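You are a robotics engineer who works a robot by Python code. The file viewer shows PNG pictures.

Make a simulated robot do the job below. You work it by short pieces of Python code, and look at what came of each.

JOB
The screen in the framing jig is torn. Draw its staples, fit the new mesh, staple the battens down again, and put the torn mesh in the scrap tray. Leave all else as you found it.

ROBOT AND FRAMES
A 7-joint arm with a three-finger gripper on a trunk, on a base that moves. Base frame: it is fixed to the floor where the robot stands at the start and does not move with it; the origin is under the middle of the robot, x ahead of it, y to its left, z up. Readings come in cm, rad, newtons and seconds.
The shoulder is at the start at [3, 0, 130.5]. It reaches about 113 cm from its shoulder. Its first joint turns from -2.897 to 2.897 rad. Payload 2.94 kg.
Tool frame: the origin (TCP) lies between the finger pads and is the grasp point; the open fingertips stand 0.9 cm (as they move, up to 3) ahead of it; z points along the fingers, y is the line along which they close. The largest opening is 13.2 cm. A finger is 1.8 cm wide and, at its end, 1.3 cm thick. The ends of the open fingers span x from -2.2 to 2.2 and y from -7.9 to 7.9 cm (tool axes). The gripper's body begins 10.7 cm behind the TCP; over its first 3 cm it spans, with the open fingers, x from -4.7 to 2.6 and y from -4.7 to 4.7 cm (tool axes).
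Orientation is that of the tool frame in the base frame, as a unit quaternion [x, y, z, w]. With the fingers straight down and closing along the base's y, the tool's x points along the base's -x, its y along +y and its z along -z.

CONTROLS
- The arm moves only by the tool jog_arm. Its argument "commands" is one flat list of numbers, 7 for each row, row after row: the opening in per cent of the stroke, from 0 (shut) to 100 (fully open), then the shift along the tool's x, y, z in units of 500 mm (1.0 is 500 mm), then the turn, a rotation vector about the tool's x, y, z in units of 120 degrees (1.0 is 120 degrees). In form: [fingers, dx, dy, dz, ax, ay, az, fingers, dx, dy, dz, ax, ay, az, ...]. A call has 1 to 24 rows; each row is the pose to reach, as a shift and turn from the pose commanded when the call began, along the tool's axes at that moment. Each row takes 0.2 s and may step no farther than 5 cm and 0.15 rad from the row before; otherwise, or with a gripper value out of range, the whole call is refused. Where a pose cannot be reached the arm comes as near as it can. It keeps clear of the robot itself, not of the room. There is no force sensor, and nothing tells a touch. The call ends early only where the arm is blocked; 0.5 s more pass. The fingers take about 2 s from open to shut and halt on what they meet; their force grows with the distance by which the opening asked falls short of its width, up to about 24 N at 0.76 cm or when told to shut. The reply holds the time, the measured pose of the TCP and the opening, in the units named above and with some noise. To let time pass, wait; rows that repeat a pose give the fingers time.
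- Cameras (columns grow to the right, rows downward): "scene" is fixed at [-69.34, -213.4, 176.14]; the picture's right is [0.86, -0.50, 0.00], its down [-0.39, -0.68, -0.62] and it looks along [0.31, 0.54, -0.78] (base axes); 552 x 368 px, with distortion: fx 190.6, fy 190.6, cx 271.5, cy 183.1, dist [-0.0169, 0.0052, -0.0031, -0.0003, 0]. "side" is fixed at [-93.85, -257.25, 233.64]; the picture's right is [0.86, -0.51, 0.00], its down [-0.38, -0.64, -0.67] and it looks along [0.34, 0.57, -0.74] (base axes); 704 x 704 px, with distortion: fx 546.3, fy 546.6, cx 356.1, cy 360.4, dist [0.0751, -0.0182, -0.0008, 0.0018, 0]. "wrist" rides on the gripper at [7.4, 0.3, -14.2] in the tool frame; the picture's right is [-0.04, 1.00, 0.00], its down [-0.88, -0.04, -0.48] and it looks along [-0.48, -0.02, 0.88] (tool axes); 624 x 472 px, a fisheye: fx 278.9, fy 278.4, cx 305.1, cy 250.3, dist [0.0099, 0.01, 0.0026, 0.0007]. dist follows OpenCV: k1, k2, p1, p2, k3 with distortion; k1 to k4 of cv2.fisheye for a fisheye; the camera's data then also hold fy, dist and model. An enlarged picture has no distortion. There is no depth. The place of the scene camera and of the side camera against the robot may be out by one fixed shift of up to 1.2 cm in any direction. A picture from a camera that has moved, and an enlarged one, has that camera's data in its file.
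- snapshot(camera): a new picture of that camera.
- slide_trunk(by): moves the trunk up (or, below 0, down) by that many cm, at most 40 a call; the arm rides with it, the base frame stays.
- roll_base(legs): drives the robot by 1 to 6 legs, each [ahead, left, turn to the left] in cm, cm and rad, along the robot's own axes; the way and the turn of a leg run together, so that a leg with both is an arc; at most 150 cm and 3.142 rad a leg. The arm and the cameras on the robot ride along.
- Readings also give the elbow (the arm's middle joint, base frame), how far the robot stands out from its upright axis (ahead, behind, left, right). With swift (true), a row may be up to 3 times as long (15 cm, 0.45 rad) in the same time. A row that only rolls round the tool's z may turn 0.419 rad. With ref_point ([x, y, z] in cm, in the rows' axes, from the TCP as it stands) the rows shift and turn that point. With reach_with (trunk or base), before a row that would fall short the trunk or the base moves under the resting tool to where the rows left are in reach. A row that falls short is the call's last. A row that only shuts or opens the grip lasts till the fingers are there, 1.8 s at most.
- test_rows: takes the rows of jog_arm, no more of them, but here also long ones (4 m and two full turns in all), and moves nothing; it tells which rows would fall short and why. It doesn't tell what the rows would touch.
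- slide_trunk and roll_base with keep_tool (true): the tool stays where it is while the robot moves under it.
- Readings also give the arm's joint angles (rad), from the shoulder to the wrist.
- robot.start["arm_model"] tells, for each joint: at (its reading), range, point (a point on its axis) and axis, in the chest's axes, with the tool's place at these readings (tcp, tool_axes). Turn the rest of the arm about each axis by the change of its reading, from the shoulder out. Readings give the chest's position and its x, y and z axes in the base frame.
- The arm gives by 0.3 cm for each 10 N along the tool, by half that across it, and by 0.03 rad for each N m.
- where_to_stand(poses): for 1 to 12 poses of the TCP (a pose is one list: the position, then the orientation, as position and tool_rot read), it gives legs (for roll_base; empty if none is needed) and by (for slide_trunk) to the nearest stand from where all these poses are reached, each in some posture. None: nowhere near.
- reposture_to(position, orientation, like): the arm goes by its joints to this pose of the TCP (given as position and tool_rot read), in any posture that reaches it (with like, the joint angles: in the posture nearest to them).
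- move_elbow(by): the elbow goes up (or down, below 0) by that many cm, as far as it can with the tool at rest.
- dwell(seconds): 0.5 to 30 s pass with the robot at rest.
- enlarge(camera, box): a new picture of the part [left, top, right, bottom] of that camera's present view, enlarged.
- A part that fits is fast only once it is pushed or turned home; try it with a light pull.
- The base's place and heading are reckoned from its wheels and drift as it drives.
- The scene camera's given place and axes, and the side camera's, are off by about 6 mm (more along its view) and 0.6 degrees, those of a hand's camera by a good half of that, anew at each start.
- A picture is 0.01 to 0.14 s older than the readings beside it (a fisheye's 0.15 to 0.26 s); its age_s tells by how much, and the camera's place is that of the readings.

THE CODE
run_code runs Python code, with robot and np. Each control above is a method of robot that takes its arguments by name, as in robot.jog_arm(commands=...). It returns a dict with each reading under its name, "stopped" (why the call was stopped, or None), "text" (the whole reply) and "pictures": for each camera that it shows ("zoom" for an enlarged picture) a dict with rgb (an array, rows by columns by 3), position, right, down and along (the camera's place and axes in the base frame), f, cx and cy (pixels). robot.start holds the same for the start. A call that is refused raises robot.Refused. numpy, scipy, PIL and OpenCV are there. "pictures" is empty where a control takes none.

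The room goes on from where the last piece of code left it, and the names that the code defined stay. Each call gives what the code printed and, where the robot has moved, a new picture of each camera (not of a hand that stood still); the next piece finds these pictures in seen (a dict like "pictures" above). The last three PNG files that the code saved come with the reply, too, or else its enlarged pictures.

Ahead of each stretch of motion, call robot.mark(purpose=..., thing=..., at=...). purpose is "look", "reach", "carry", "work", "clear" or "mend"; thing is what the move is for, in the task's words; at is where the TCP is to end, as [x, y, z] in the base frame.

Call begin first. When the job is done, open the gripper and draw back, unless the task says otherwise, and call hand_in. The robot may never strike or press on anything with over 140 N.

Request:
begin()

```text
The code runs in /workdir/runs/start0.
clock: 0.0
position: [41.08, -34.1, 107.1]
tool_rot: [-0.001, 1.0, 0.0, -0.001]
gripper_width: 13.19
joint angles: [0.731, 0.164, 0.648, 1.695, 0.002, 0.634, -0.733]
elbow: [19.99, -15.01, 164.7]
trunk travel left (down, up): [-36.9, 17.1]
robot x, y, heading: [-0.08, 0.02, -0.001]
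stands out: [47.7, 27.0, 28.6, 42.8]
chest position: [0.34, -0.18, 130.41]
chest axes: [[1.0, 0.0, -0.0034], [0.0, 1.0, 0.0016], [0.0034, -0.0016, 1.0]]
at 0 s; pictures: scene, wrist, side
```

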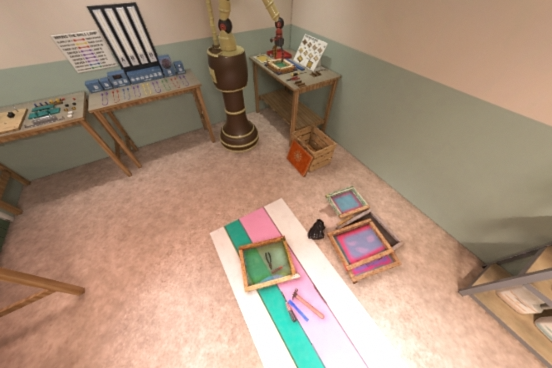

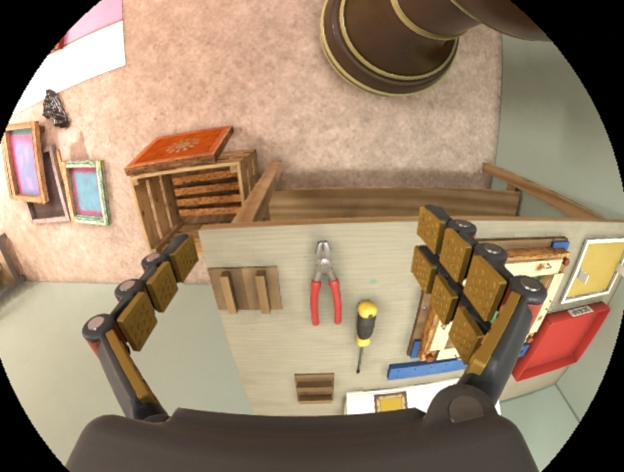

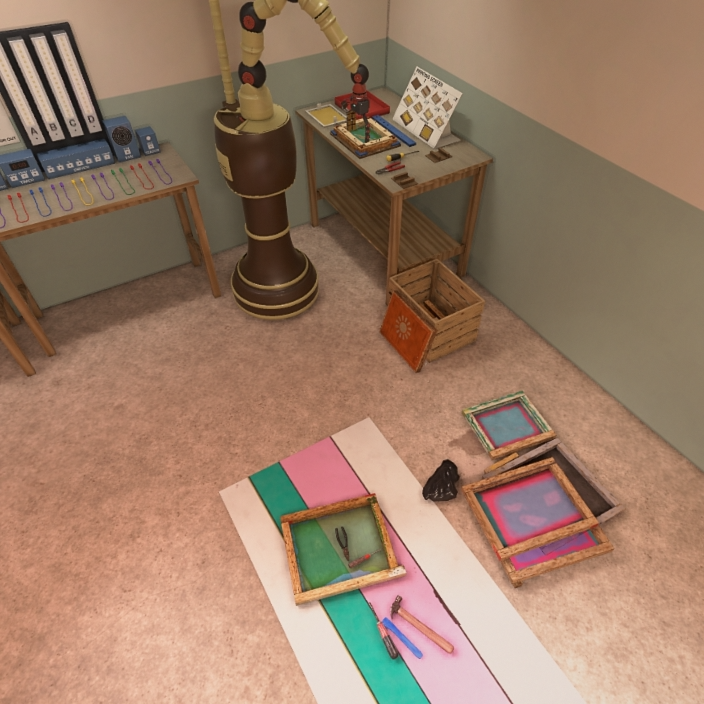

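```python
from PIL import Image
import json
def sv(p,name):
    Image.fromarray(np.asarray(p['rgb']).astype(np.uint8)).save(name)
r=robot.enlarge(camera='side',box=[290,55,500,215]); sv(r['pictures']['zoom'],'a.png'); print(r['text'])
r=robot.enlarge(camera='side',box=[380,55,480,155]); sv(r['pictures']['zoom'],'b.png')
r=robot.enlarge(camera='side',box=[300,80,420,170]); sv(r['pictures']['zoom'],'c.png')
print({k:v for k,v in robot.start.items() if k not in('pictures',)})
for k,p in robot.start['pictures'].items():
    print(k,{a:b for a,b in p.items() if a!='rgb'})
```

```text
3.39 times; it has an f, cx and cy of its own
{'stopped': None, 'text': 'clock: 0.0\nposition: [41.08, -34.1, 107.1]\ntool_rot: [-0.001, 1.0, 0.0, -0.001]\ngripper_width: 13.19\njoint angles: [0.731, 0.164, 0.648, 1.695, 0.002, 0.634, -0.733]\nelbow: [19.99, -15.01, 164.7]\ntrunk travel left (down, up): [-36.9, 17.1]\nrobot x, y, heading: [-0.08, 0.02, -0.001]\nstands out: [47.7, 27.0, 28.6, 42.8]\nchest position: [0.34, -0.18, 130.41]\nchest axes: [[1.0, 0.0, -0.0034], [0.0, 1.0, 0.0016], [0.0034, -0.0016, 1.0]]', 'clock': 0.0, 'position': [41.08, -34.1, 107.1], 'tool_rot': [-0.001, 1.0, 0.0, -0.001], 'gripper_width': 13.19, 'joint angles': [0.731, 0.164, 0.648, 1.695, 0.002, 0.634, -0.733], 'elbow': [19.99, -15.01, 164.7], 'trunk travel left (down, up)': [-36.9, 17.1], 'robot x, y, heading': [-0.08, 0.02, -0.001], 'stands out': [47.7, 27.0, 28.6, 42.8], 'chest position': [0.34, -0.18, 130.41], 'chest axes': [[1.0, 0.0, -0.0034], [0.0, 1.0, 0.0016], [0.0034, -0.0016, 1.0]], 'arm_model': {'at': [0.73199, 0.16371, 0.64787, 1.69471, 0.00175, 0.63321, -0.73356], 'range': [[-2.86234, 2.86234], [-1.46608, 2.05949], [-0.45379, 1.65806], [0.03491, 2.56563], [-2.86234, 2.86234], [-2.00713, 2.00713], [-3.00197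, 3.00197]], 'point': [[2.62, 0.18, -17.68], [2.56, 0.21, 0.12], [5.19, -2.19, 22.19], [19.34, -14.93, 34.64], [27.69, -22.42, 26.51], [40.16, -33.59, 3.98], [40.2, -33.6, -3.02]], 'axis': [[0.0034, -0.0016, -1.0], [0.6684, 0.7438, 0.0011], [0.6684, 0.7438, 0.0011], [0.6684, 0.7438, 0.0011], [0.4441, -0.3979, -0.8028], [0.6695, 0.7428, 0.0022], [0.0057, -0.0022, -1.0]], 'slides': [False, False, False, False, False, False, False], 'tcp': [40.31, -33.65, -22.82], 'tool_axes': [[-1.0, -0.0001, -0.0057], [0.0, 1.0, -0.0022], [0.0057, -0.0022, -1.0]]}}
scene {'position': array([ -69.34, -213.4 ,  176.14]), 'right': array([ 0.8648, -0.5021,  0.    ]), 'down': array([-0.393 , -0.6768, -0.6225]), 'along': array([ 0.3126,  0.5383, -0.7827]), 'f': 190.6, 'cx': 271.5, 'cy': 183.1, 'fy': 190.6, 'dist': array([-0.0169,  0.0052, -0.0031, -0.0003,  0.    ]), 'model': 'radial', 'age_s': 0.041}
wrist {'position': array([ 33.75, -33.89, 121.34]), 'right': array([ 4.380e-02,  9.991e-01, -5.000e-04]), 'down': array([ 0.8791, -0.0383,  0.4751]), 'along': array([ 0.4746, -0.0212, -0.8799]), 'f': 278.9, 'cx': 305.1, 'cy': 250.3, 'fy': 278.4, 'dist': array([0.0099, 0.01  , 0.0026, 0.0007]), 'model': 'fisheye', 'age_s': 0.226}
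side {'position': array([ -93.85, -257.25,  233.64]), 'right': array([ 0.8591, -0.5118,  0.    ]), 'down': array([-0.3804, -0.6386, -0.6689]), 'along': array([ 0.3423,  0.5747, -0.7434]), 'f': 546.3, 'cx': 356.1, 'cy': 360.4, 'fy': 546.6, 'dist': array([ 0.0751, -0.0182, -0.0008,  0.0018,  0.    ]), 'model': 'radial', 'age_s': 0.029}
at 0 s; pictures: a.png, b.png, c.png
```

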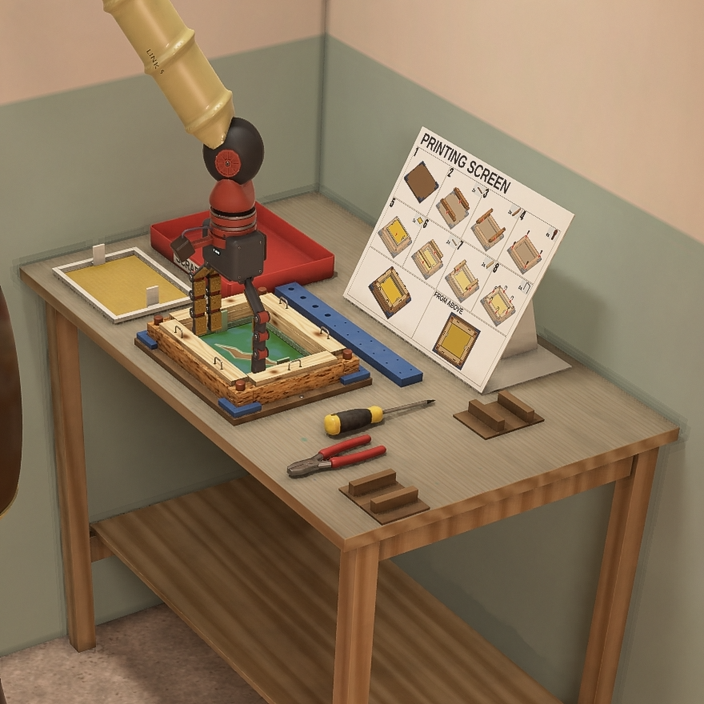

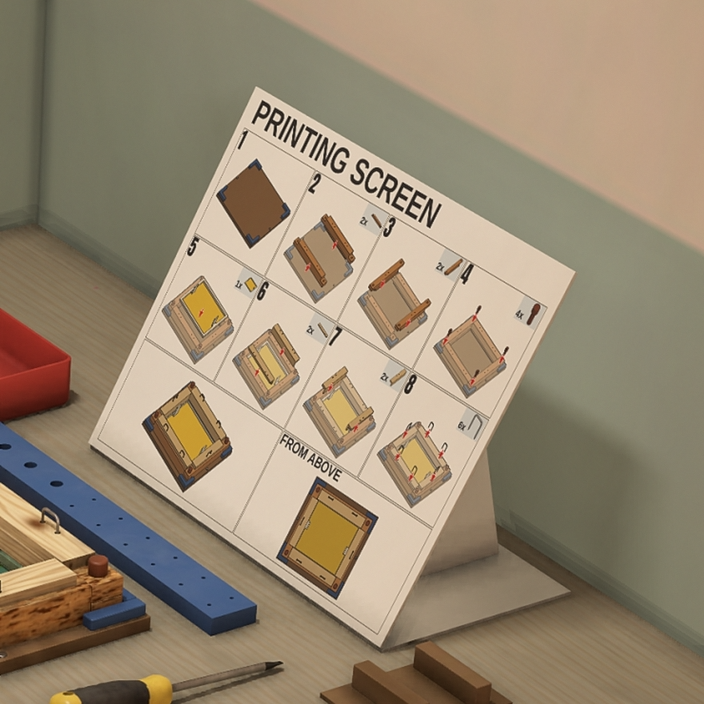

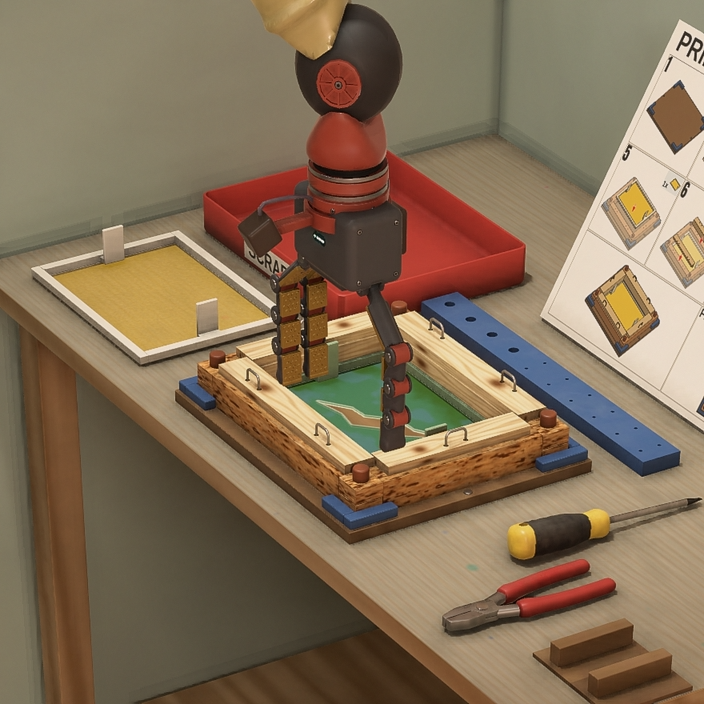

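```python
r=robot.enlarge(camera='side',box=[390,85,435,130]); sv(r['pictures']['zoom'],'a.png'); print(r['text'])
r=robot.enlarge(camera='side',box=[410,95,460,145]); sv(r['pictures']['zoom'],'b.png')
r=robot.enlarge(camera='side',box=[330,105,405,165]); sv(r['pictures']['zoom'],'c.png')
```

```text
15.80 times; it has an f, cx and cy of its own
at 0 s; pictures: a.png, b.png, c.png
```

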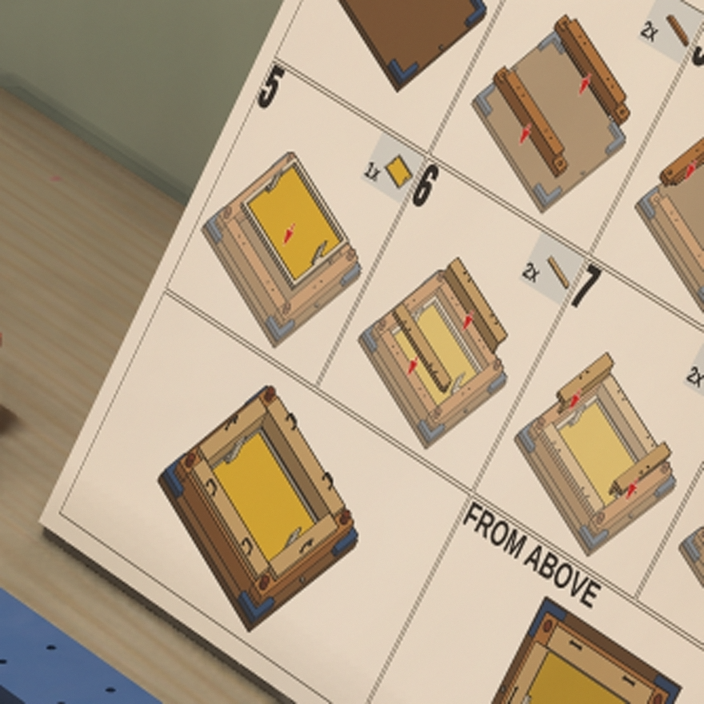

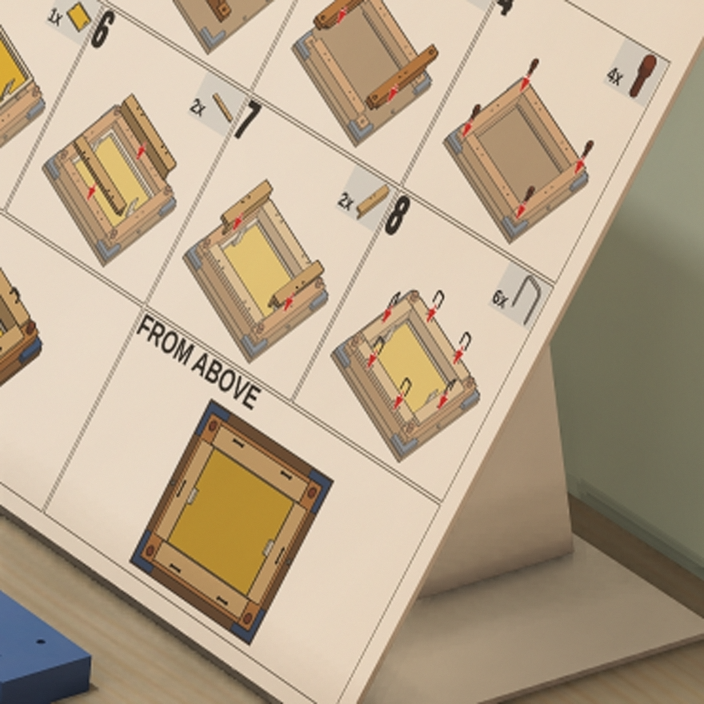

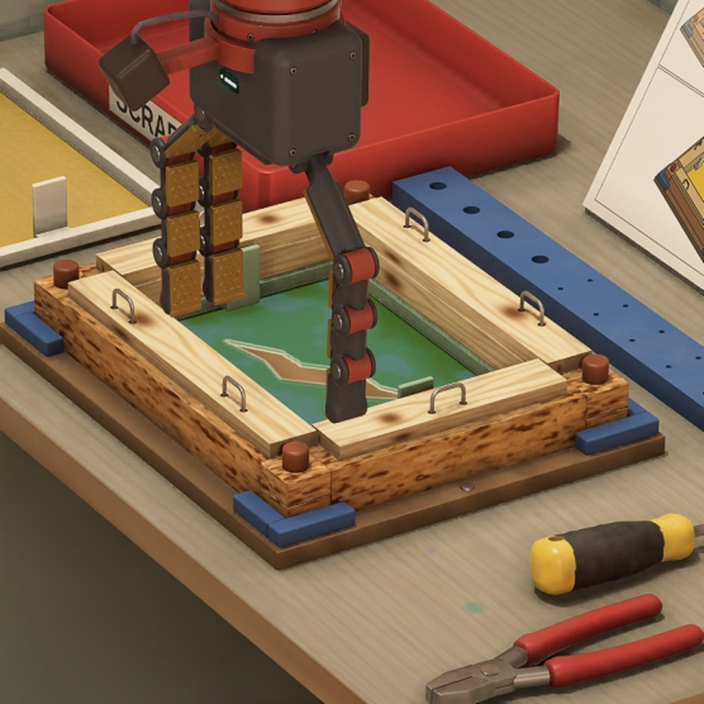

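```python
r=robot.enlarge(camera='wrist',box=[380,200,624,420]); sv(r['pictures']['zoom'],'a.png'); print(r['text']); print({a:b for a,b in r['pictures']['zoom'].items() if a!='rgb'})
r=robot.enlarge(camera='wrist',box=[190,210,420,430]); sv(r['pictures']['zoom'],'b.png')
r=robot.enlarge(camera='scene',box=[245,25,345,105]); sv(r['pictures']['zoom'],'c.png')
```

```text
0.91 times; it has an f, cx and cy of its own
{'position': array([ 33.75, -33.89, 121.34]), 'right': array([ 4.380e-02,  9.991e-01, -5.000e-04]), 'down': array([ 0.8791, -0.0383,  0.4751]), 'along': array([ 0.4746, -0.0212, -0.8799]), 'f': 253.1, 'cx': 81.1, 'cy': 81.1, 'age_s': 0.226}
at 0 s; pictures: a.png, b.png, c.png
```

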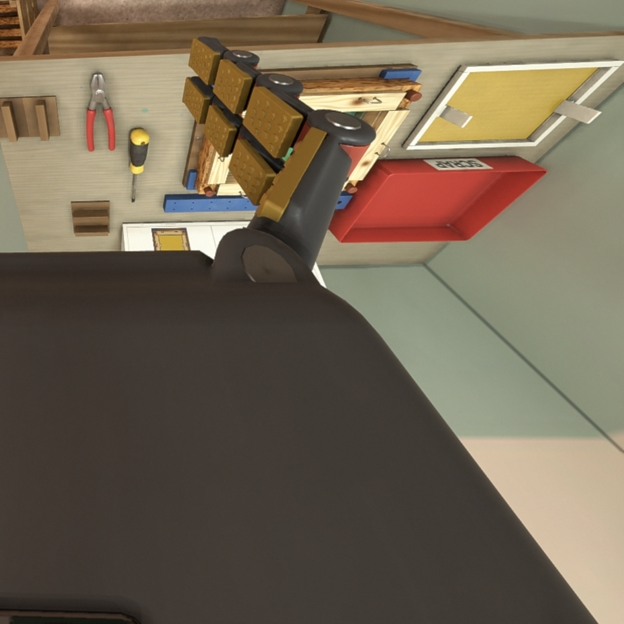

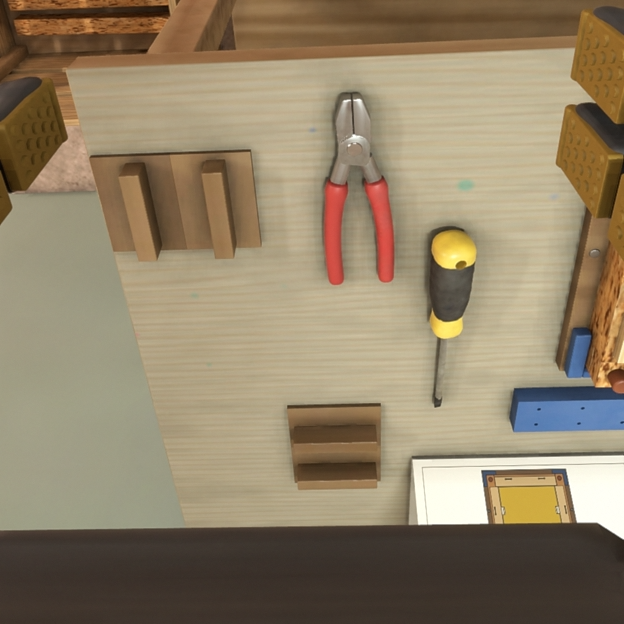

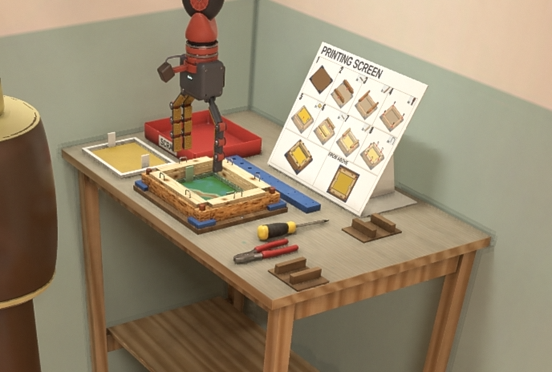

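```python
import cv2
from scipy.spatial.transform import Rotation as Rot
from scipy.optimize import least_squares
np.set_printoptions(precision=3,suppress=True,linewidth=150)
def camR(p): 
    M=np.array([p['right'],p['down'],p['along']],float)
    u,_,vt=np.linalg.svd(M); return u@vt
def proj(p,X):
    X=np.atleast_2d(np.asarray(X,float)); c=(X-np.array(p['position']))@camR(p).T
    m=p.get('model'); fy=p.get('fy',p['f'])
    if m=='fisheye':
        r=np.hypot(c[:,0],c[:,1]); th=np.arctan2(r,c[:,2]); k=p['dist']
        td=th*(1+k[0]*th**2+k[1]*th**4+k[2]*th**6+k[3]*th**8); s=td/np.maximum(r,1e-9)
        x=c[:,0]*s;y=c[:,1]*s
    else:
        x=c[:,0]/c[:,2];y=c[:,1]/c[:,2]
        if m=='radial':
            k1,k2,p1,p2,k3=p['dist'];r2=x*x+y*y;d=1+k1*r2+k2*r2**2+k3*r2**3
            x,y=x*d+2*p1*x*y+p2*(r2+2*x*x),y*d+p1*(r2+2*y*y)+2*p2*x*y
    return np.c_[x*p['f']+p['cx'],y*fy+p['cy']]
def ray(p,uv):
    uv=np.asarray(uv,float); fy=p.get('fy',p['f']); m=p.get('model')
    K=np.array([[p['f'],0,p['cx']],[0,fy,p['cy']],[0,0,1]])
    if m=='fisheye': xy=cv2.fisheye.undistortPoints(uv.reshape(1,1,2),K,np.array(p['dist'],float)).ravel()
    elif m=='radial': xy=cv2.undistortPoints(uv.reshape(1,1,2),K,np.array(p['dist'],float)).ravel()
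    else: xy=np.array([(uv[0]-p['cx'])/p['f'],(uv[1]-p['cy'])/fy])
    d=camR(p).T@np.r_[xy,1]; return np.array(p['position'],float),d/np.linalg.norm(d)
def onz(p,uv,z):
    o,d=ray(p,uv); return o+d*(z-o[2])/d[2]
def tri(obs):
    A=np.zeros((3,3));b=np.zeros(3)
    for p,uv in obs:
        o,d=ray(p,uv);M=np.eye(3)-np.outer(d,d);A+=M;b+=M@o
    X=np.linalg.solve(A,b)
    return X,[round(float(np.linalg.norm(np.cross(X-ray(p,uv)[0],ray(p,uv)[1]))),3) for p,uv in obs]
def zoom(cam,box,name=None):
    p=robot.enlarge(camera=cam,box=[float(b) for b in box])['pictures']['zoom']
    if name: sv(p,name)
    return p
S0=zoom('side',[300,80,420,170]); S1=zoom('side',[290,55,500,215]); S2=zoom('side',[330,105,405,165])
W0=zoom('wrist',[190,210,420,430]); W1=zoom('wrist',[380,200,624,420])
print('sd tip',tri([(S0,(701,501)),(W0,(437,405))]))
print('plier tip',tri([(S0,(445,623)),(W0,(350,94))]))
print('table corner',tri([(S1,(345,539)),(W0,(67,70))]))
print('blue corner top',tri([(S0,(642,461)),(W0,(514,389))]), tri([(S0,(679,450)),(W0,(516,431))]))
print('rack1',tri([(S1,(339,487)),(W0,(251,151))]),tri([(S1,(429,510)),(W0,(113,251))]))
print('rack2',tri([(S1,(453,417)),(W0,(380,404))]),tri([(S1,(485,438)),(W0,(287,406))]))
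print('mesh corner',tri([(S0,(32,269)),(W1,(621,62))]),tri([(S0,(139,358)),(W1,(461,66))]))
```

```text
sd tip (array([ 86.108, -24.31 ,  82.977]), [0.268, 0.268])
plier tip (array([ 52.47 , -32.084,  83.566]), [0.13, 0.13])
table corner (array([ 50.31 , -51.647,  82.459]), [0.126, 0.126])
blue corner top (array([ 83.58 , -17.479,  84.086]), [0.291, 0.291]) (array([ 88.584, -16.905,  84.198]), [0.249, 0.249])
rack1 (array([ 57.141, -39.414,  83.052]), [0.077, 0.077]) (array([ 66.049, -51.48 ,  82.722]), [0.343, 0.343])
rack2 (array([ 86.016, -29.717,  82.73 ]), [0.297, 0.297]) (array([ 85.859, -38.608,  83.005]), [0.114, 0.114])
mesh corner (array([54.227, 52.593, 83.283]), [0.496, 0.496]) (array([54.843, 30.187, 82.046]), [0.042, 0.042])
at 0 s; pictures: 013_zoom.png, 014_zoom.png, 015_zoom.png
```

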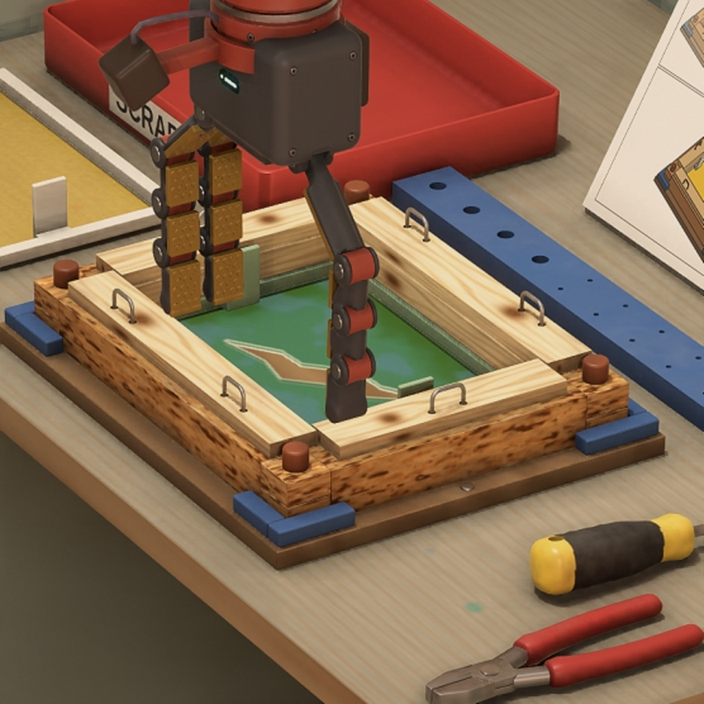

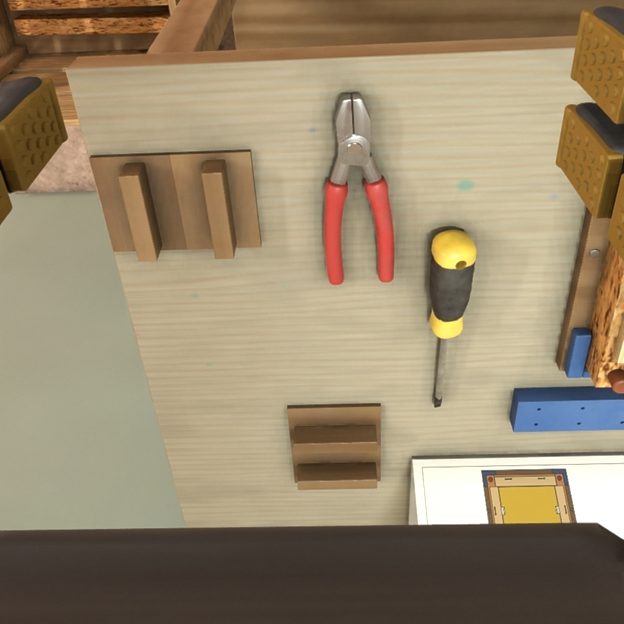

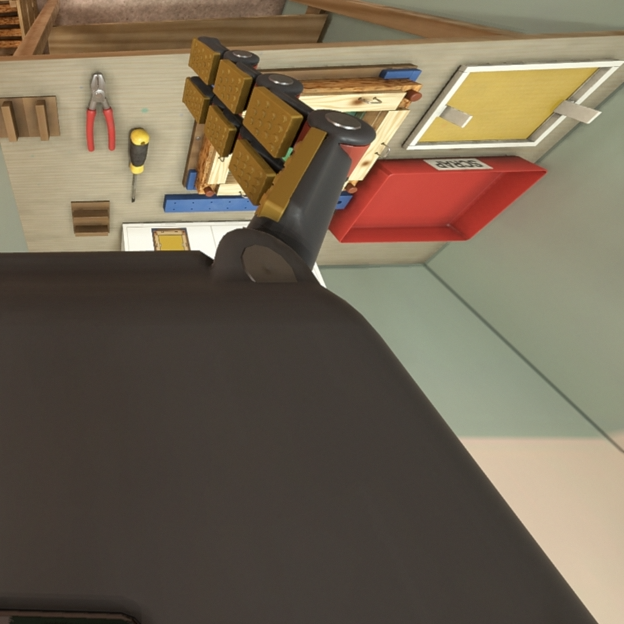

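```python
def ortho(p,z,xr,yr,ppc=10,grid=5,name=None):
    # picture: up = +x, left = +y
    xs=np.arange(xr[1],xr[0],-1/ppc); ys=np.arange(yr[1],yr[0],-1/ppc)
    X,Y=np.meshgrid(xs,ys,indexing='ij')
    P=np.c_[X.ravel(),Y.ravel(),np.full(X.size,z)]
    uv=proj(p,P).astype(np.float32)
    im=cv2.remap(np.ascontiguousarray(p['rgb']).astype(np.uint8),uv[:,0].reshape(X.shape),uv[:,1].reshape(X.shape),cv2.INTER_CUBIC)
    im=np.ascontiguousarray(im)
    if grid:
        for x in np.arange(np.ceil(xr[0]/grid)*grid,xr[1],grid):
            r=int(round((xr[1]-x)*ppc)); cv2.line(im,(0,r),(8,r),(255,255,255),1); cv2.putText(im,'%g'%x,(10,r+4),0,0.4,(255,255,255),1)
            for y in np.arange(np.ceil(yr[0]/grid)*grid,yr[1],grid):
                c=int(round((yr[1]-y)*ppc)); cv2.circle(im,(c,r),1,(255,0,255),-1)
        for y in np.arange(np.ceil(yr[0]/grid)*grid,yr[1],grid):
            c=int(round((yr[1]-y)*ppc)); cv2.line(im,(c,0),(c,8),(255,255,255),1); cv2.putText(im,'%g'%y,(c-10,20),0,0.4,(255,255,255),1)
    if name: Image.fromarray(im).save(name)
    return im
_=ortho(S1,82.4,(45,115),(-58,62),ppc=9,name='a.png')
for n,uv in dict(nl=(123,292),nr=(233,381),fl=(416,212),fr=(531,295),r=(448,386)).items():
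    print(n,onz(S2,uv,89),onz(S2,uv,90))
for n,uv in dict(a=(280,568),b=(665,452)).items():
    print(n,onz(S2,uv,82.4))
print(tri([(S2,(123,292)),(W1,(376,100))]))
print(tri([(S2,(66,265)),(W1,(415,96))]))
print(tri([(S2,(595,360)),(W1,(211,193))]))
Z=zoom('wrist',[490,225,590,325],'b.png')
Z2=zoom('wrist',[380,310,480,400],'c.png')
```

```text
nl [56.239  9.2   89.   ] [55.201  7.358 90.   ]
nr [56.172 -3.887 89.   ] [55.135 -5.639 90.   ]
fl [77.029  9.183 89.   ] [75.847  7.341 90.   ]
fr [77.127 -3.696 89.   ] [75.945 -5.449 90.   ]
r [ 66.692 -10.873  89.   ] [ 65.583 -12.576  90.   ]
a [ 53.636 -13.52   82.4  ]
b [ 80.786 -13.394  82.4  ]
(array([56.983, 10.705, 88.228]), [0.092, 0.092])
(array([57.747, 19.128, 86.349]), [0.081, 0.081])
(array([ 77.538, -10.375,  87.905]), [0.245, 0.245])
at 0 s; pictures: a.png, b.png, c.png
```

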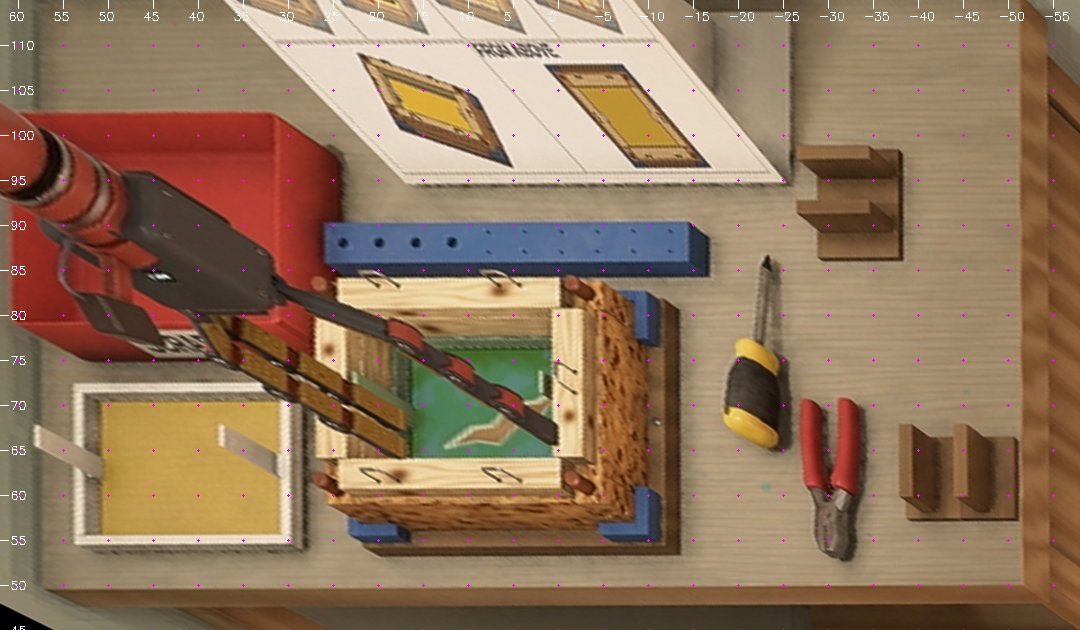

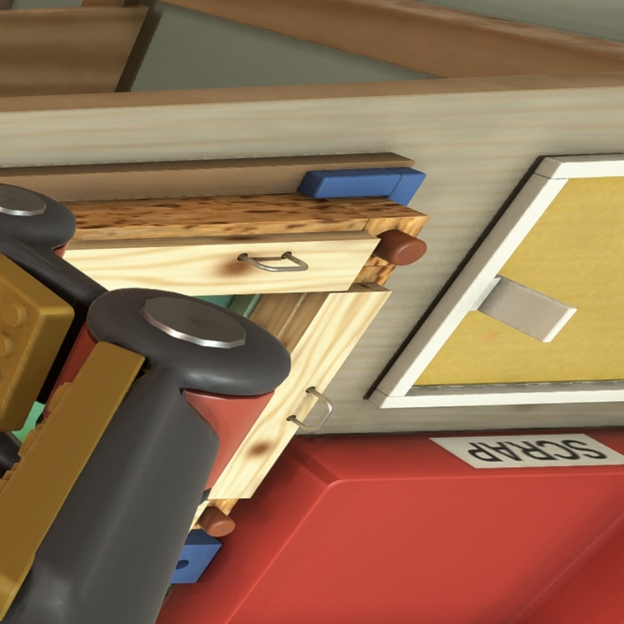

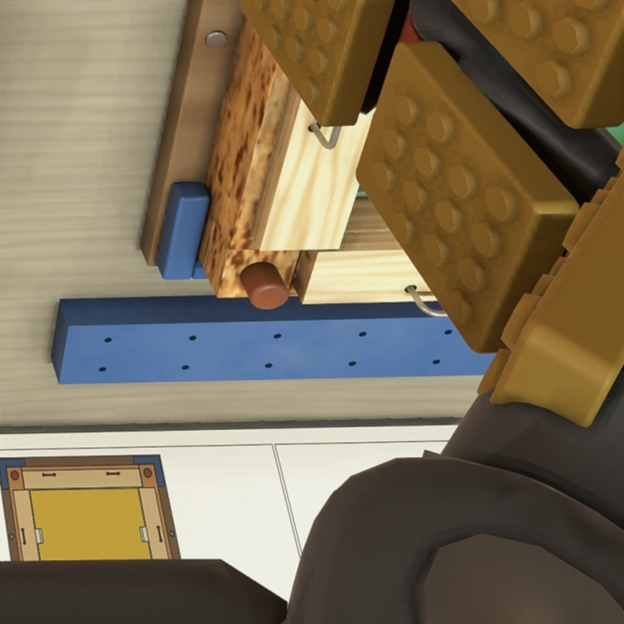

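```python
for i in range(4):
    r=robot.snapshot(camera='wrist'); print(r['text']); 
print(r.keys()); print({a:b for a,b in r['pictures']['wrist'].items() if a!='rgb'})
def Rz(deg): return Rot.from_euler('z',deg,degrees=True)
R0=Rot.from_quat([0,1,0,0])
def ori(yaw): return Rz(yaw)*R0
poses=[[86.5,-13,87,*ori(0).as_quat()],[86.5,7,87,*ori(0).as_quat()],[56.5,-3,89,*ori(90).as_quat()],[56.5,10,89,*ori(90).as_quat()],[77.5,10,89,*ori(90).as_quat()],[95,-34,86,*ori(90).as_quat()],[95,-34,96,*ori(90).as_quat()],[62,-48,86,*ori(0).as_quat()],[63,30,86,*ori(0).as_quat()],[85,36,90,*ori(0).as_quat()]]
print(robot.where_to_stand(poses=[[float(v) for v in p] for p in poses])['text'])
Z=zoom('side',[395,140,460,195],'a.png')
Z=zoom('wrist',[200,255,290,325],'b.png')
Z=zoom('wrist',[280,360,360,420],'c.png')
```

```text
taken
taken
taken
taken
dict_keys(['stopped', 'text', 'taken', 'pictures'])
{'position': array([ 33.75, -33.89, 121.34]), 'right': array([ 0.044,  0.999, -0.001]), 'down': array([ 0.879, -0.038,  0.475]), 'along': array([ 0.475, -0.021, -0.88 ]), 'f': 278.9, 'cx': 305.1, 'cy': 250.3, 'fy': 278.4, 'dist': array([0.01 , 0.01 , 0.003, 0.001]), 'model': 'fisheye', 'age_s': 0.226}
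legs: [[30.0, -7.5, 0.0]]
by: 0.0
at 0 s; pictures: scene, wrist, side, a.png, b.png, c.png
```

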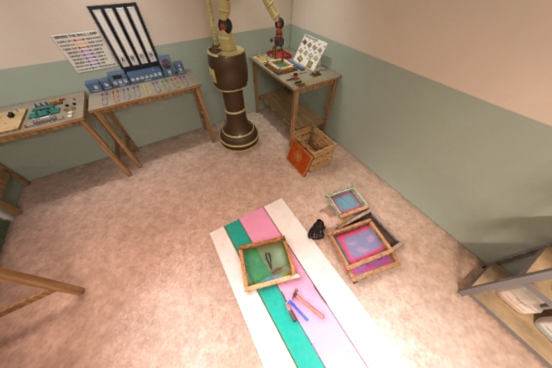

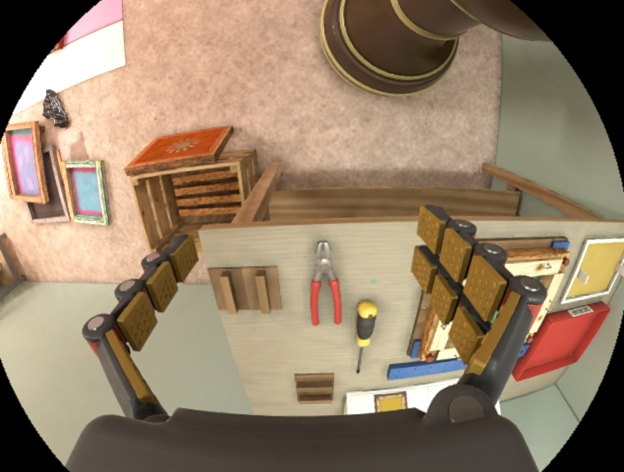

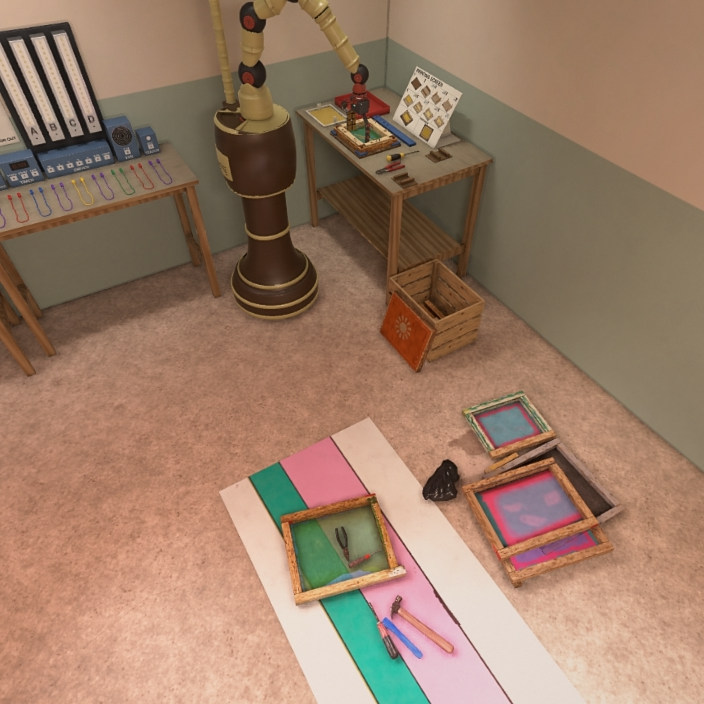

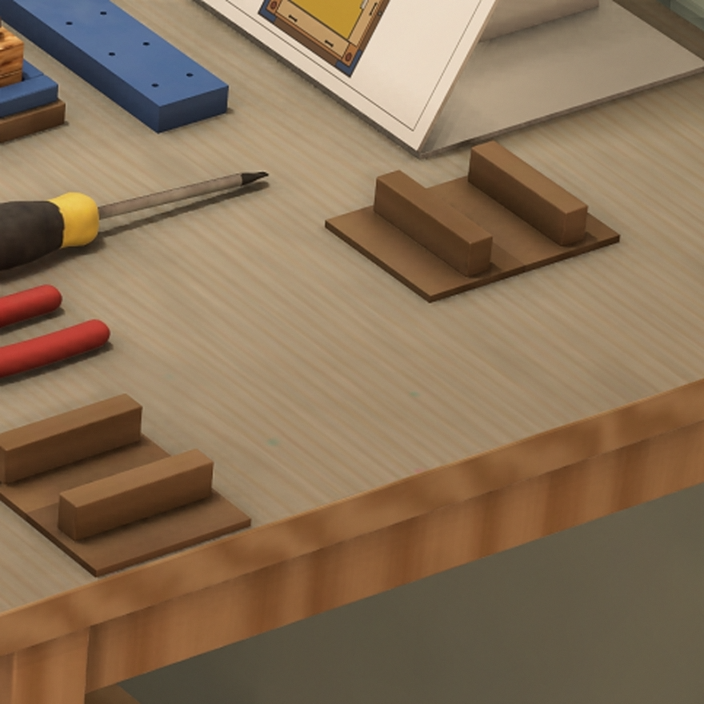

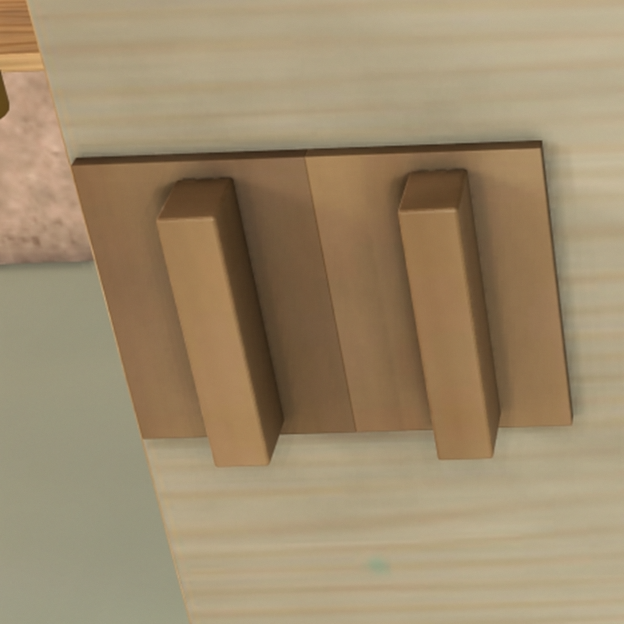

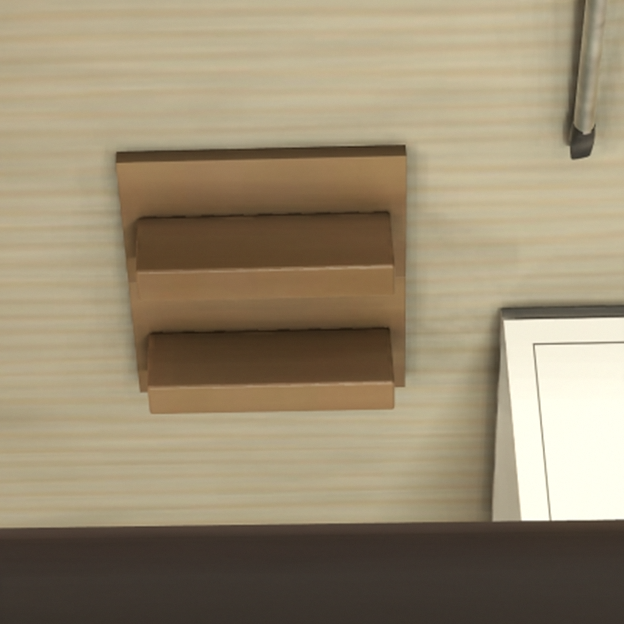

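```python
LOG=[]
def rd(r):
    return np.array(r['position'],float),Rot.from_quat(r['tool_rot']),r['gripper_width']
robot.mark(purpose='reach',thing='staples of the screen',at=[60,-38,107])
r=robot.roll_base(legs=[[19,-4,0]])
print(r['text']); last=r
VA=[zoom('wrist',[200,170,420,400],'a.png'),zoom('wrist',[380,180,600,400],'b.png')]
```

```text
clock: 2.2
position: [60.22, -37.79, 107.18]
tool_rot: [-0.002, 1.0, 0.0, 0.0]
gripper_width: 13.19
joint angles: [0.733, 0.161, 0.648, 1.696, 0.002, 0.634, -0.735]
elbow: [39.39, -19.1, 164.9]
trunk travel left (down, up): [-36.9, 17.1]
robot x, y, heading: [19.48, -4.48, 0.001]
stands out: [47.5, 30.0, 28.7, 42.8]
chest position: [19.58, -4.26, 130.32]
chest axes: [[1.0, 0.0014, -0.0024], [-0.0014, 1.0, 0.0011], [0.0024, -0.0011, 1.0]]
at 2 s; pictures: scene, wrist, side, a.png, b.png
```

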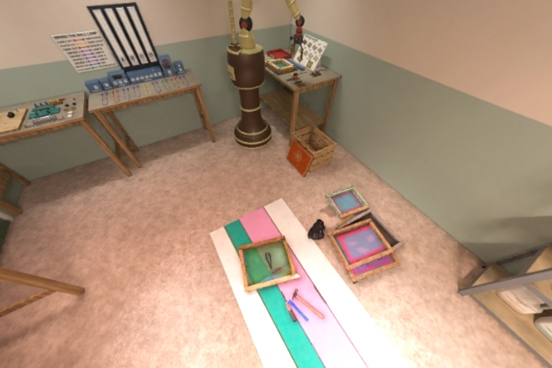

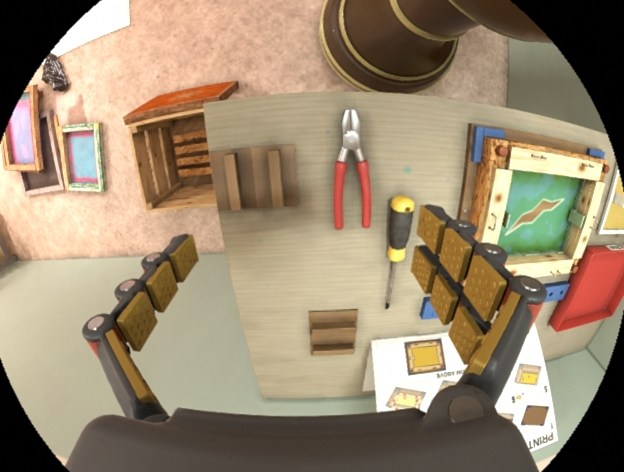

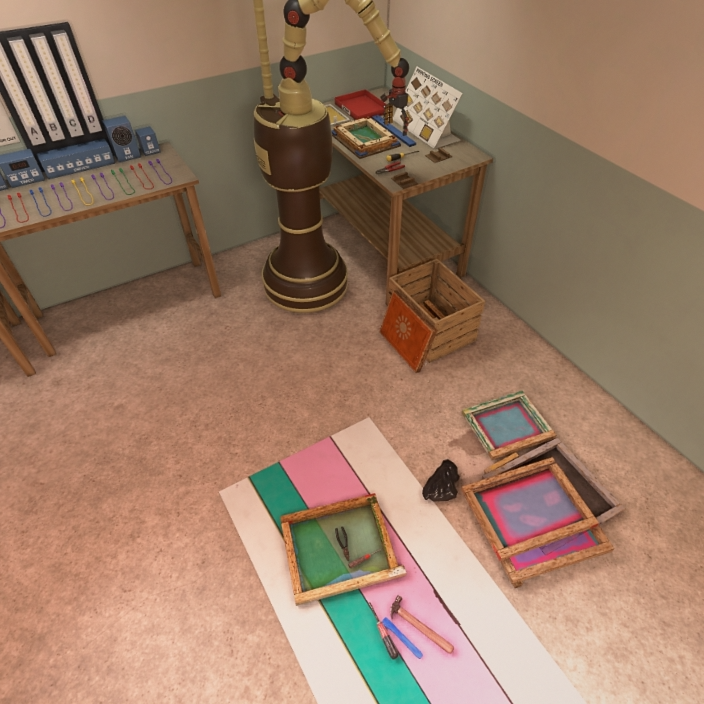

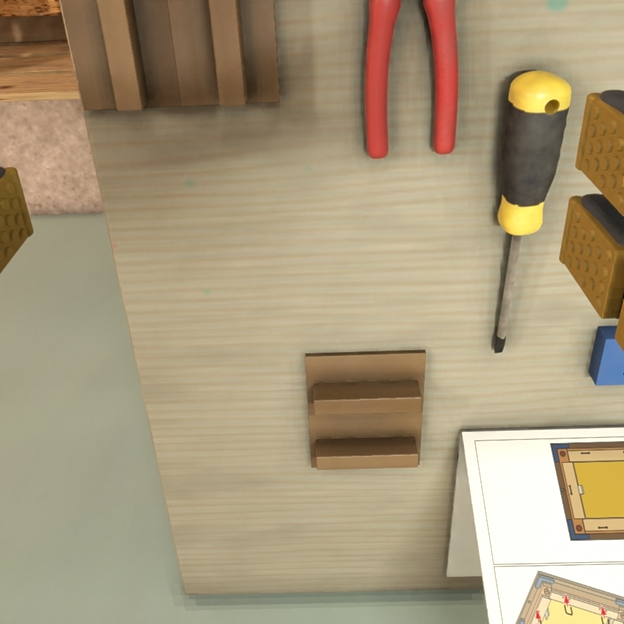

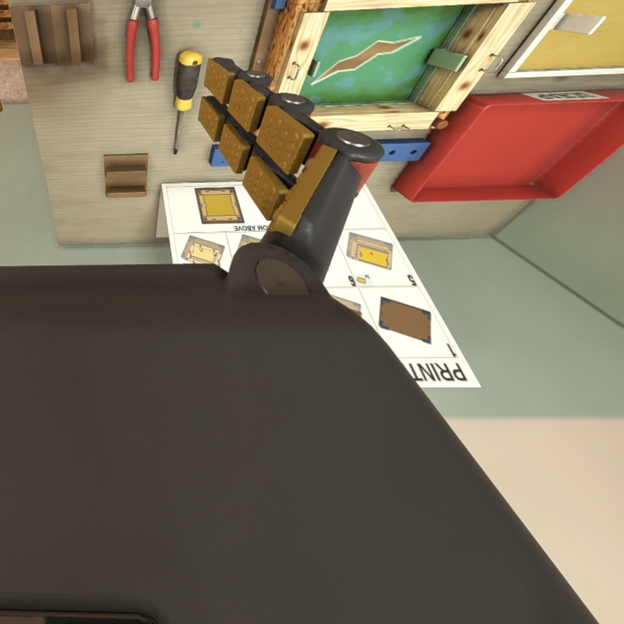

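```python
SJ=zoom('side',[330,105,405,165],'a.png')
ZA=zoom('wrist',[470,125,610,285],'b.png')
ZP=zoom('wrist',[385,335,465,400],'c.png')
ST0=zoom('side',[380,125,460,200])
```

```text
at 2 s; pictures: a.png, b.png, c.png
```

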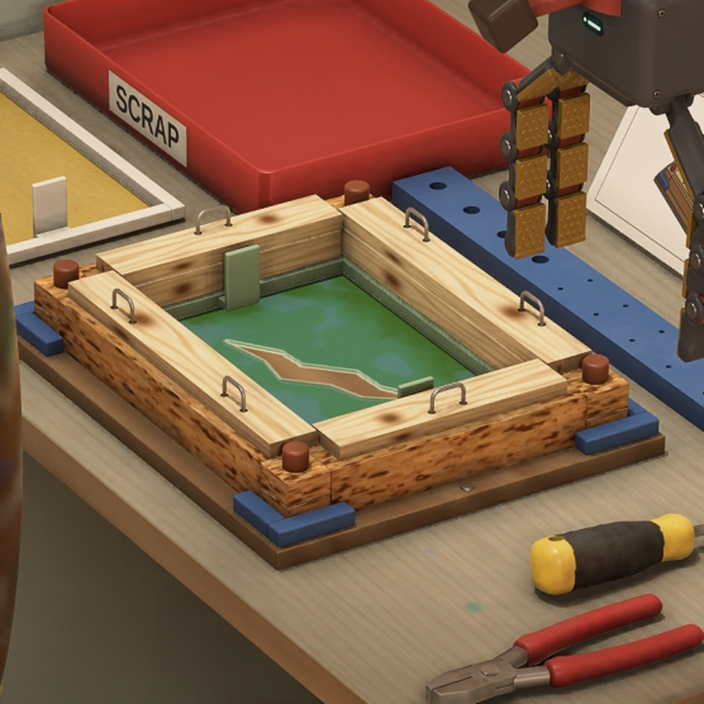

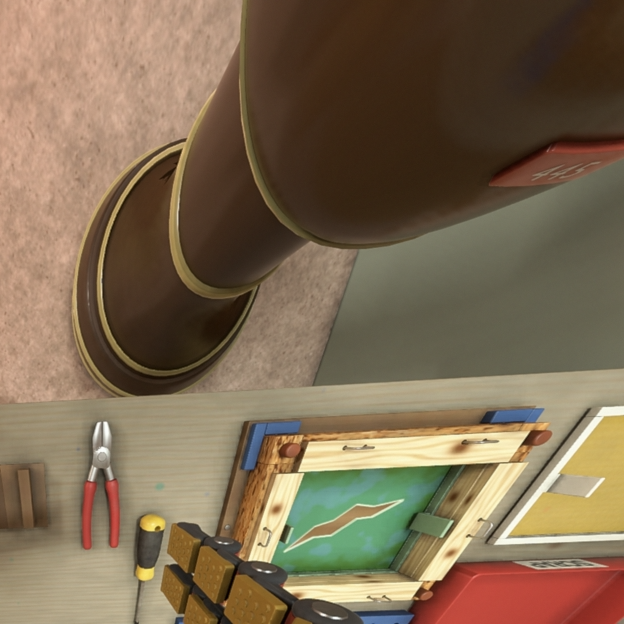

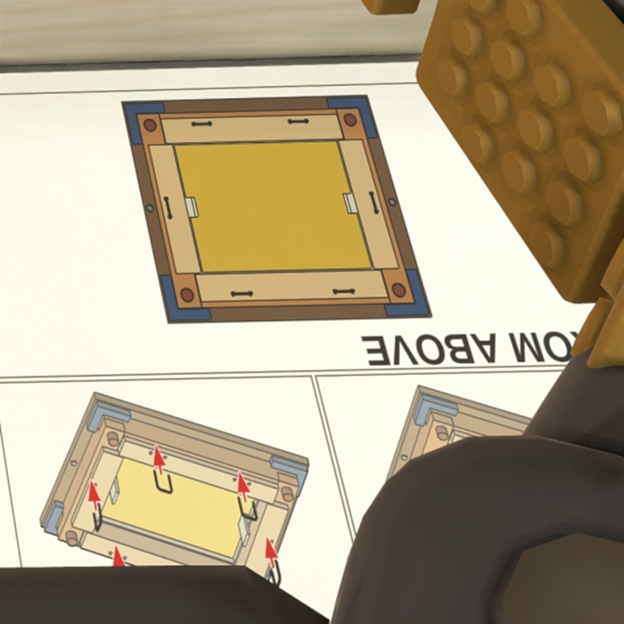

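```python
from scipy.spatial.transform import Slerp
CMD={'p':np.array(last['position'],float),'R':Rot.from_quat([-0.0015,1,0,-0.0005]),'g':13.2}
def plan(wps,p0=None,R0_=None,g0=None):
    # wps: dicts p,R,g (cm),v (cm per row),r (corner radius)
    P=[CMD['p'] if p0 is None else p0];Rs=[CMD['R'] if R0_ is None else R0_];G=[CMD['g'] if g0 is None else g0];V=[None];rad=[0]
    for w in wps:
        P.append(np.array(w.get('p',P[-1]),float));Rs.append(w.get('R',Rs[-1]));G.append(w.get('g',G[-1]));V.append(w.get('v',4.0));rad.append(w.get('r',0))
    n=len(P)-1; sl=Slerp(np.arange(n+1),Rot.concatenate(Rs))
    L=[np.linalg.norm(P[i+1]-P[i]) for i in range(n)]
    u=np.linspace(0,n,400*n+1); pos=np.array([np.interp(u,np.arange(n+1),[p[k] for p in P]) for k in range(3)]).T
    for i in range(1,n):
        if rad[i]>0 and L[i-1]>1e-3 and L[i]>1e-3:
            a=min(rad[i]/L[i-1],0.5 if rad[i-1]>0 else 0.9);b=min(rad[i]/L[i],0.5 if rad[i+1]>0 else 0.9)
            A=P[i]+(P[i-1]-P[i])*a;B=P[i]+(P[i+1]-P[i])*b
            m=(u>=i-a)&(u<=i+b); t=np.where(u[m]<i,0.5*(u[m]-(i-a))/a,0.5+0.5*(u[m]-i)/b)[:,None]
            pos[m]=(1-t)**2*A+2*t*(1-t)*P[i]+t**2*B
    rr=sl(u); g=np.interp(u,np.arange(n+1),G)
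    seg=np.minimum((0.5*(u[1:]+u[:-1])).astype(int),n-1); v=np.array(V[1:])[seg]
    ds=np.linalg.norm(np.diff(pos,axis=0),axis=1); da=(rr[:-1].inv()*rr[1:]).magnitude()
    c=np.maximum.reduce([ds/v,da/0.135,np.abs(np.diff(g))/1.4])+1e-9
    # ease in and out
    s=np.r_[0,np.cumsum(c)]; T=s[-1]; sm=0.5*(s[1:]+s[:-1])
    e=np.clip(np.sqrt(2*np.minimum(sm,T-sm)/1.5),0.05,1); s=np.r_[0,np.cumsum(c/e)]
    N=max(1,int(np.ceil(s[-1]))); uu=np.interp(np.arange(1,N+1)*s[-1]/N,s,u); uu[-1]=n
    return [(np.array([np.interp(x,u,pos[:,k]) for k in range(3)]),sl(x),float(np.interp(x,u,g))) for x in uu]
def rows_of(seq):
    out=[]
    for p,R,g in seq:
        out+=[float(np.clip(g/13.2*100,0,100))]+list(CMD['R'].inv().apply(p-CMD['p'])/50)+list((CMD['R'].inv()*R).as_rotvec()/np.radians(120))
    return [float(x) for x in out]
def send(seq,quiet=False):
    global last
    while seq:
        ch,seq=seq[:24],seq[24:]
        r=robot.jog_arm(commands=rows_of(ch)); last=r
        CMD['p'],CMD['R'],CMD['g']=ch[-1][0].copy(),ch[-1][1],ch[-1][2]
        p,R,g=rd(r); LOG.append((CMD['p'].copy(),CMD['R'],CMD['g'],p,R,g,r['joint angles'],r['chest position']))
        if not quiet: print('t',r['clock'],'rows',len(ch),'meas',p,'err',p-CMD['p'],'rot err',(R*CMD['R'].inv()).as_rotvec(),'g',g)
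        if r['stopped']:
            print('STOPPED',r['stopped']); print(r['text']); raise RuntimeError('stopped')
    return r
def go(*wps,hold=0,quiet=False):
    seq=plan(list(wps)); seq+= [seq[-1]]*hold
    return send(seq,quiet)
def test(*wps):
    seq=plan(list(wps)); k=max(1,int(np.ceil(len(seq)/24)))
    print(len(seq),robot.test_rows(commands=rows_of(seq[::-1][::k][::-1]))['text'])
def grip(g,n=1): return send([(CMD['p'].copy(),CMD['R'],g)]*n)
def W(p=None,yaw=None,**k):
    d=dict(k)
    if p is not None: d['p']=np.array(p,float)
    if yaw is not None: d['R']=ori(yaw)
    return d
test(W([86.5,-13,87],0),W([86.5,7,87],0),W([56.5,-3,89],90),W([95,-34,86],90),W([62,-48,86],0),W([63,52,86],0),W([85,36,90],0))
robot.mark(purpose='reach',thing='staple of the right batten',at=[65,-10.5,100])
r=go(W([65,-10.5,100],0,g=9))
print(r['text']); print(r['pictures'].keys())
```

```text
85 every row is in reach
t 5.1 rows 9 meas [ 65.04 -10.66  99.99] err [ 0.04 -0.16 -0.01] rot err [ 0.006 -0.    -0.002] g 8.97
clock: 5.1
position: [65.04, -10.66, 99.99]
tool_rot: [0.001, 1.0, 0.003, 0.0]
gripper_width: 8.97
joint angles: [0.157, 0.119, 0.777, 1.841, 0.01, 0.401, -0.164]
elbow: [44.74, -7.44, 163.35]
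joints allow a turn about the tool's z of: [3.142, -2.793]
trunk travel left (down, up): [-36.9, 17.1]
robot x, y, heading: [19.44, -4.48, 0.001]
stands out: [51.4, 30.0, 29.0, 27.0]
chest position: [19.78, -3.95, 130.46]
chest axes: [[1.0, 0.0014, -0.0039], [-0.0014, 1.0, -0.0005], [0.0039, 0.0005, 1.0]]
dict_keys([])
at 5 s; pictures: scene, wrist, side
```

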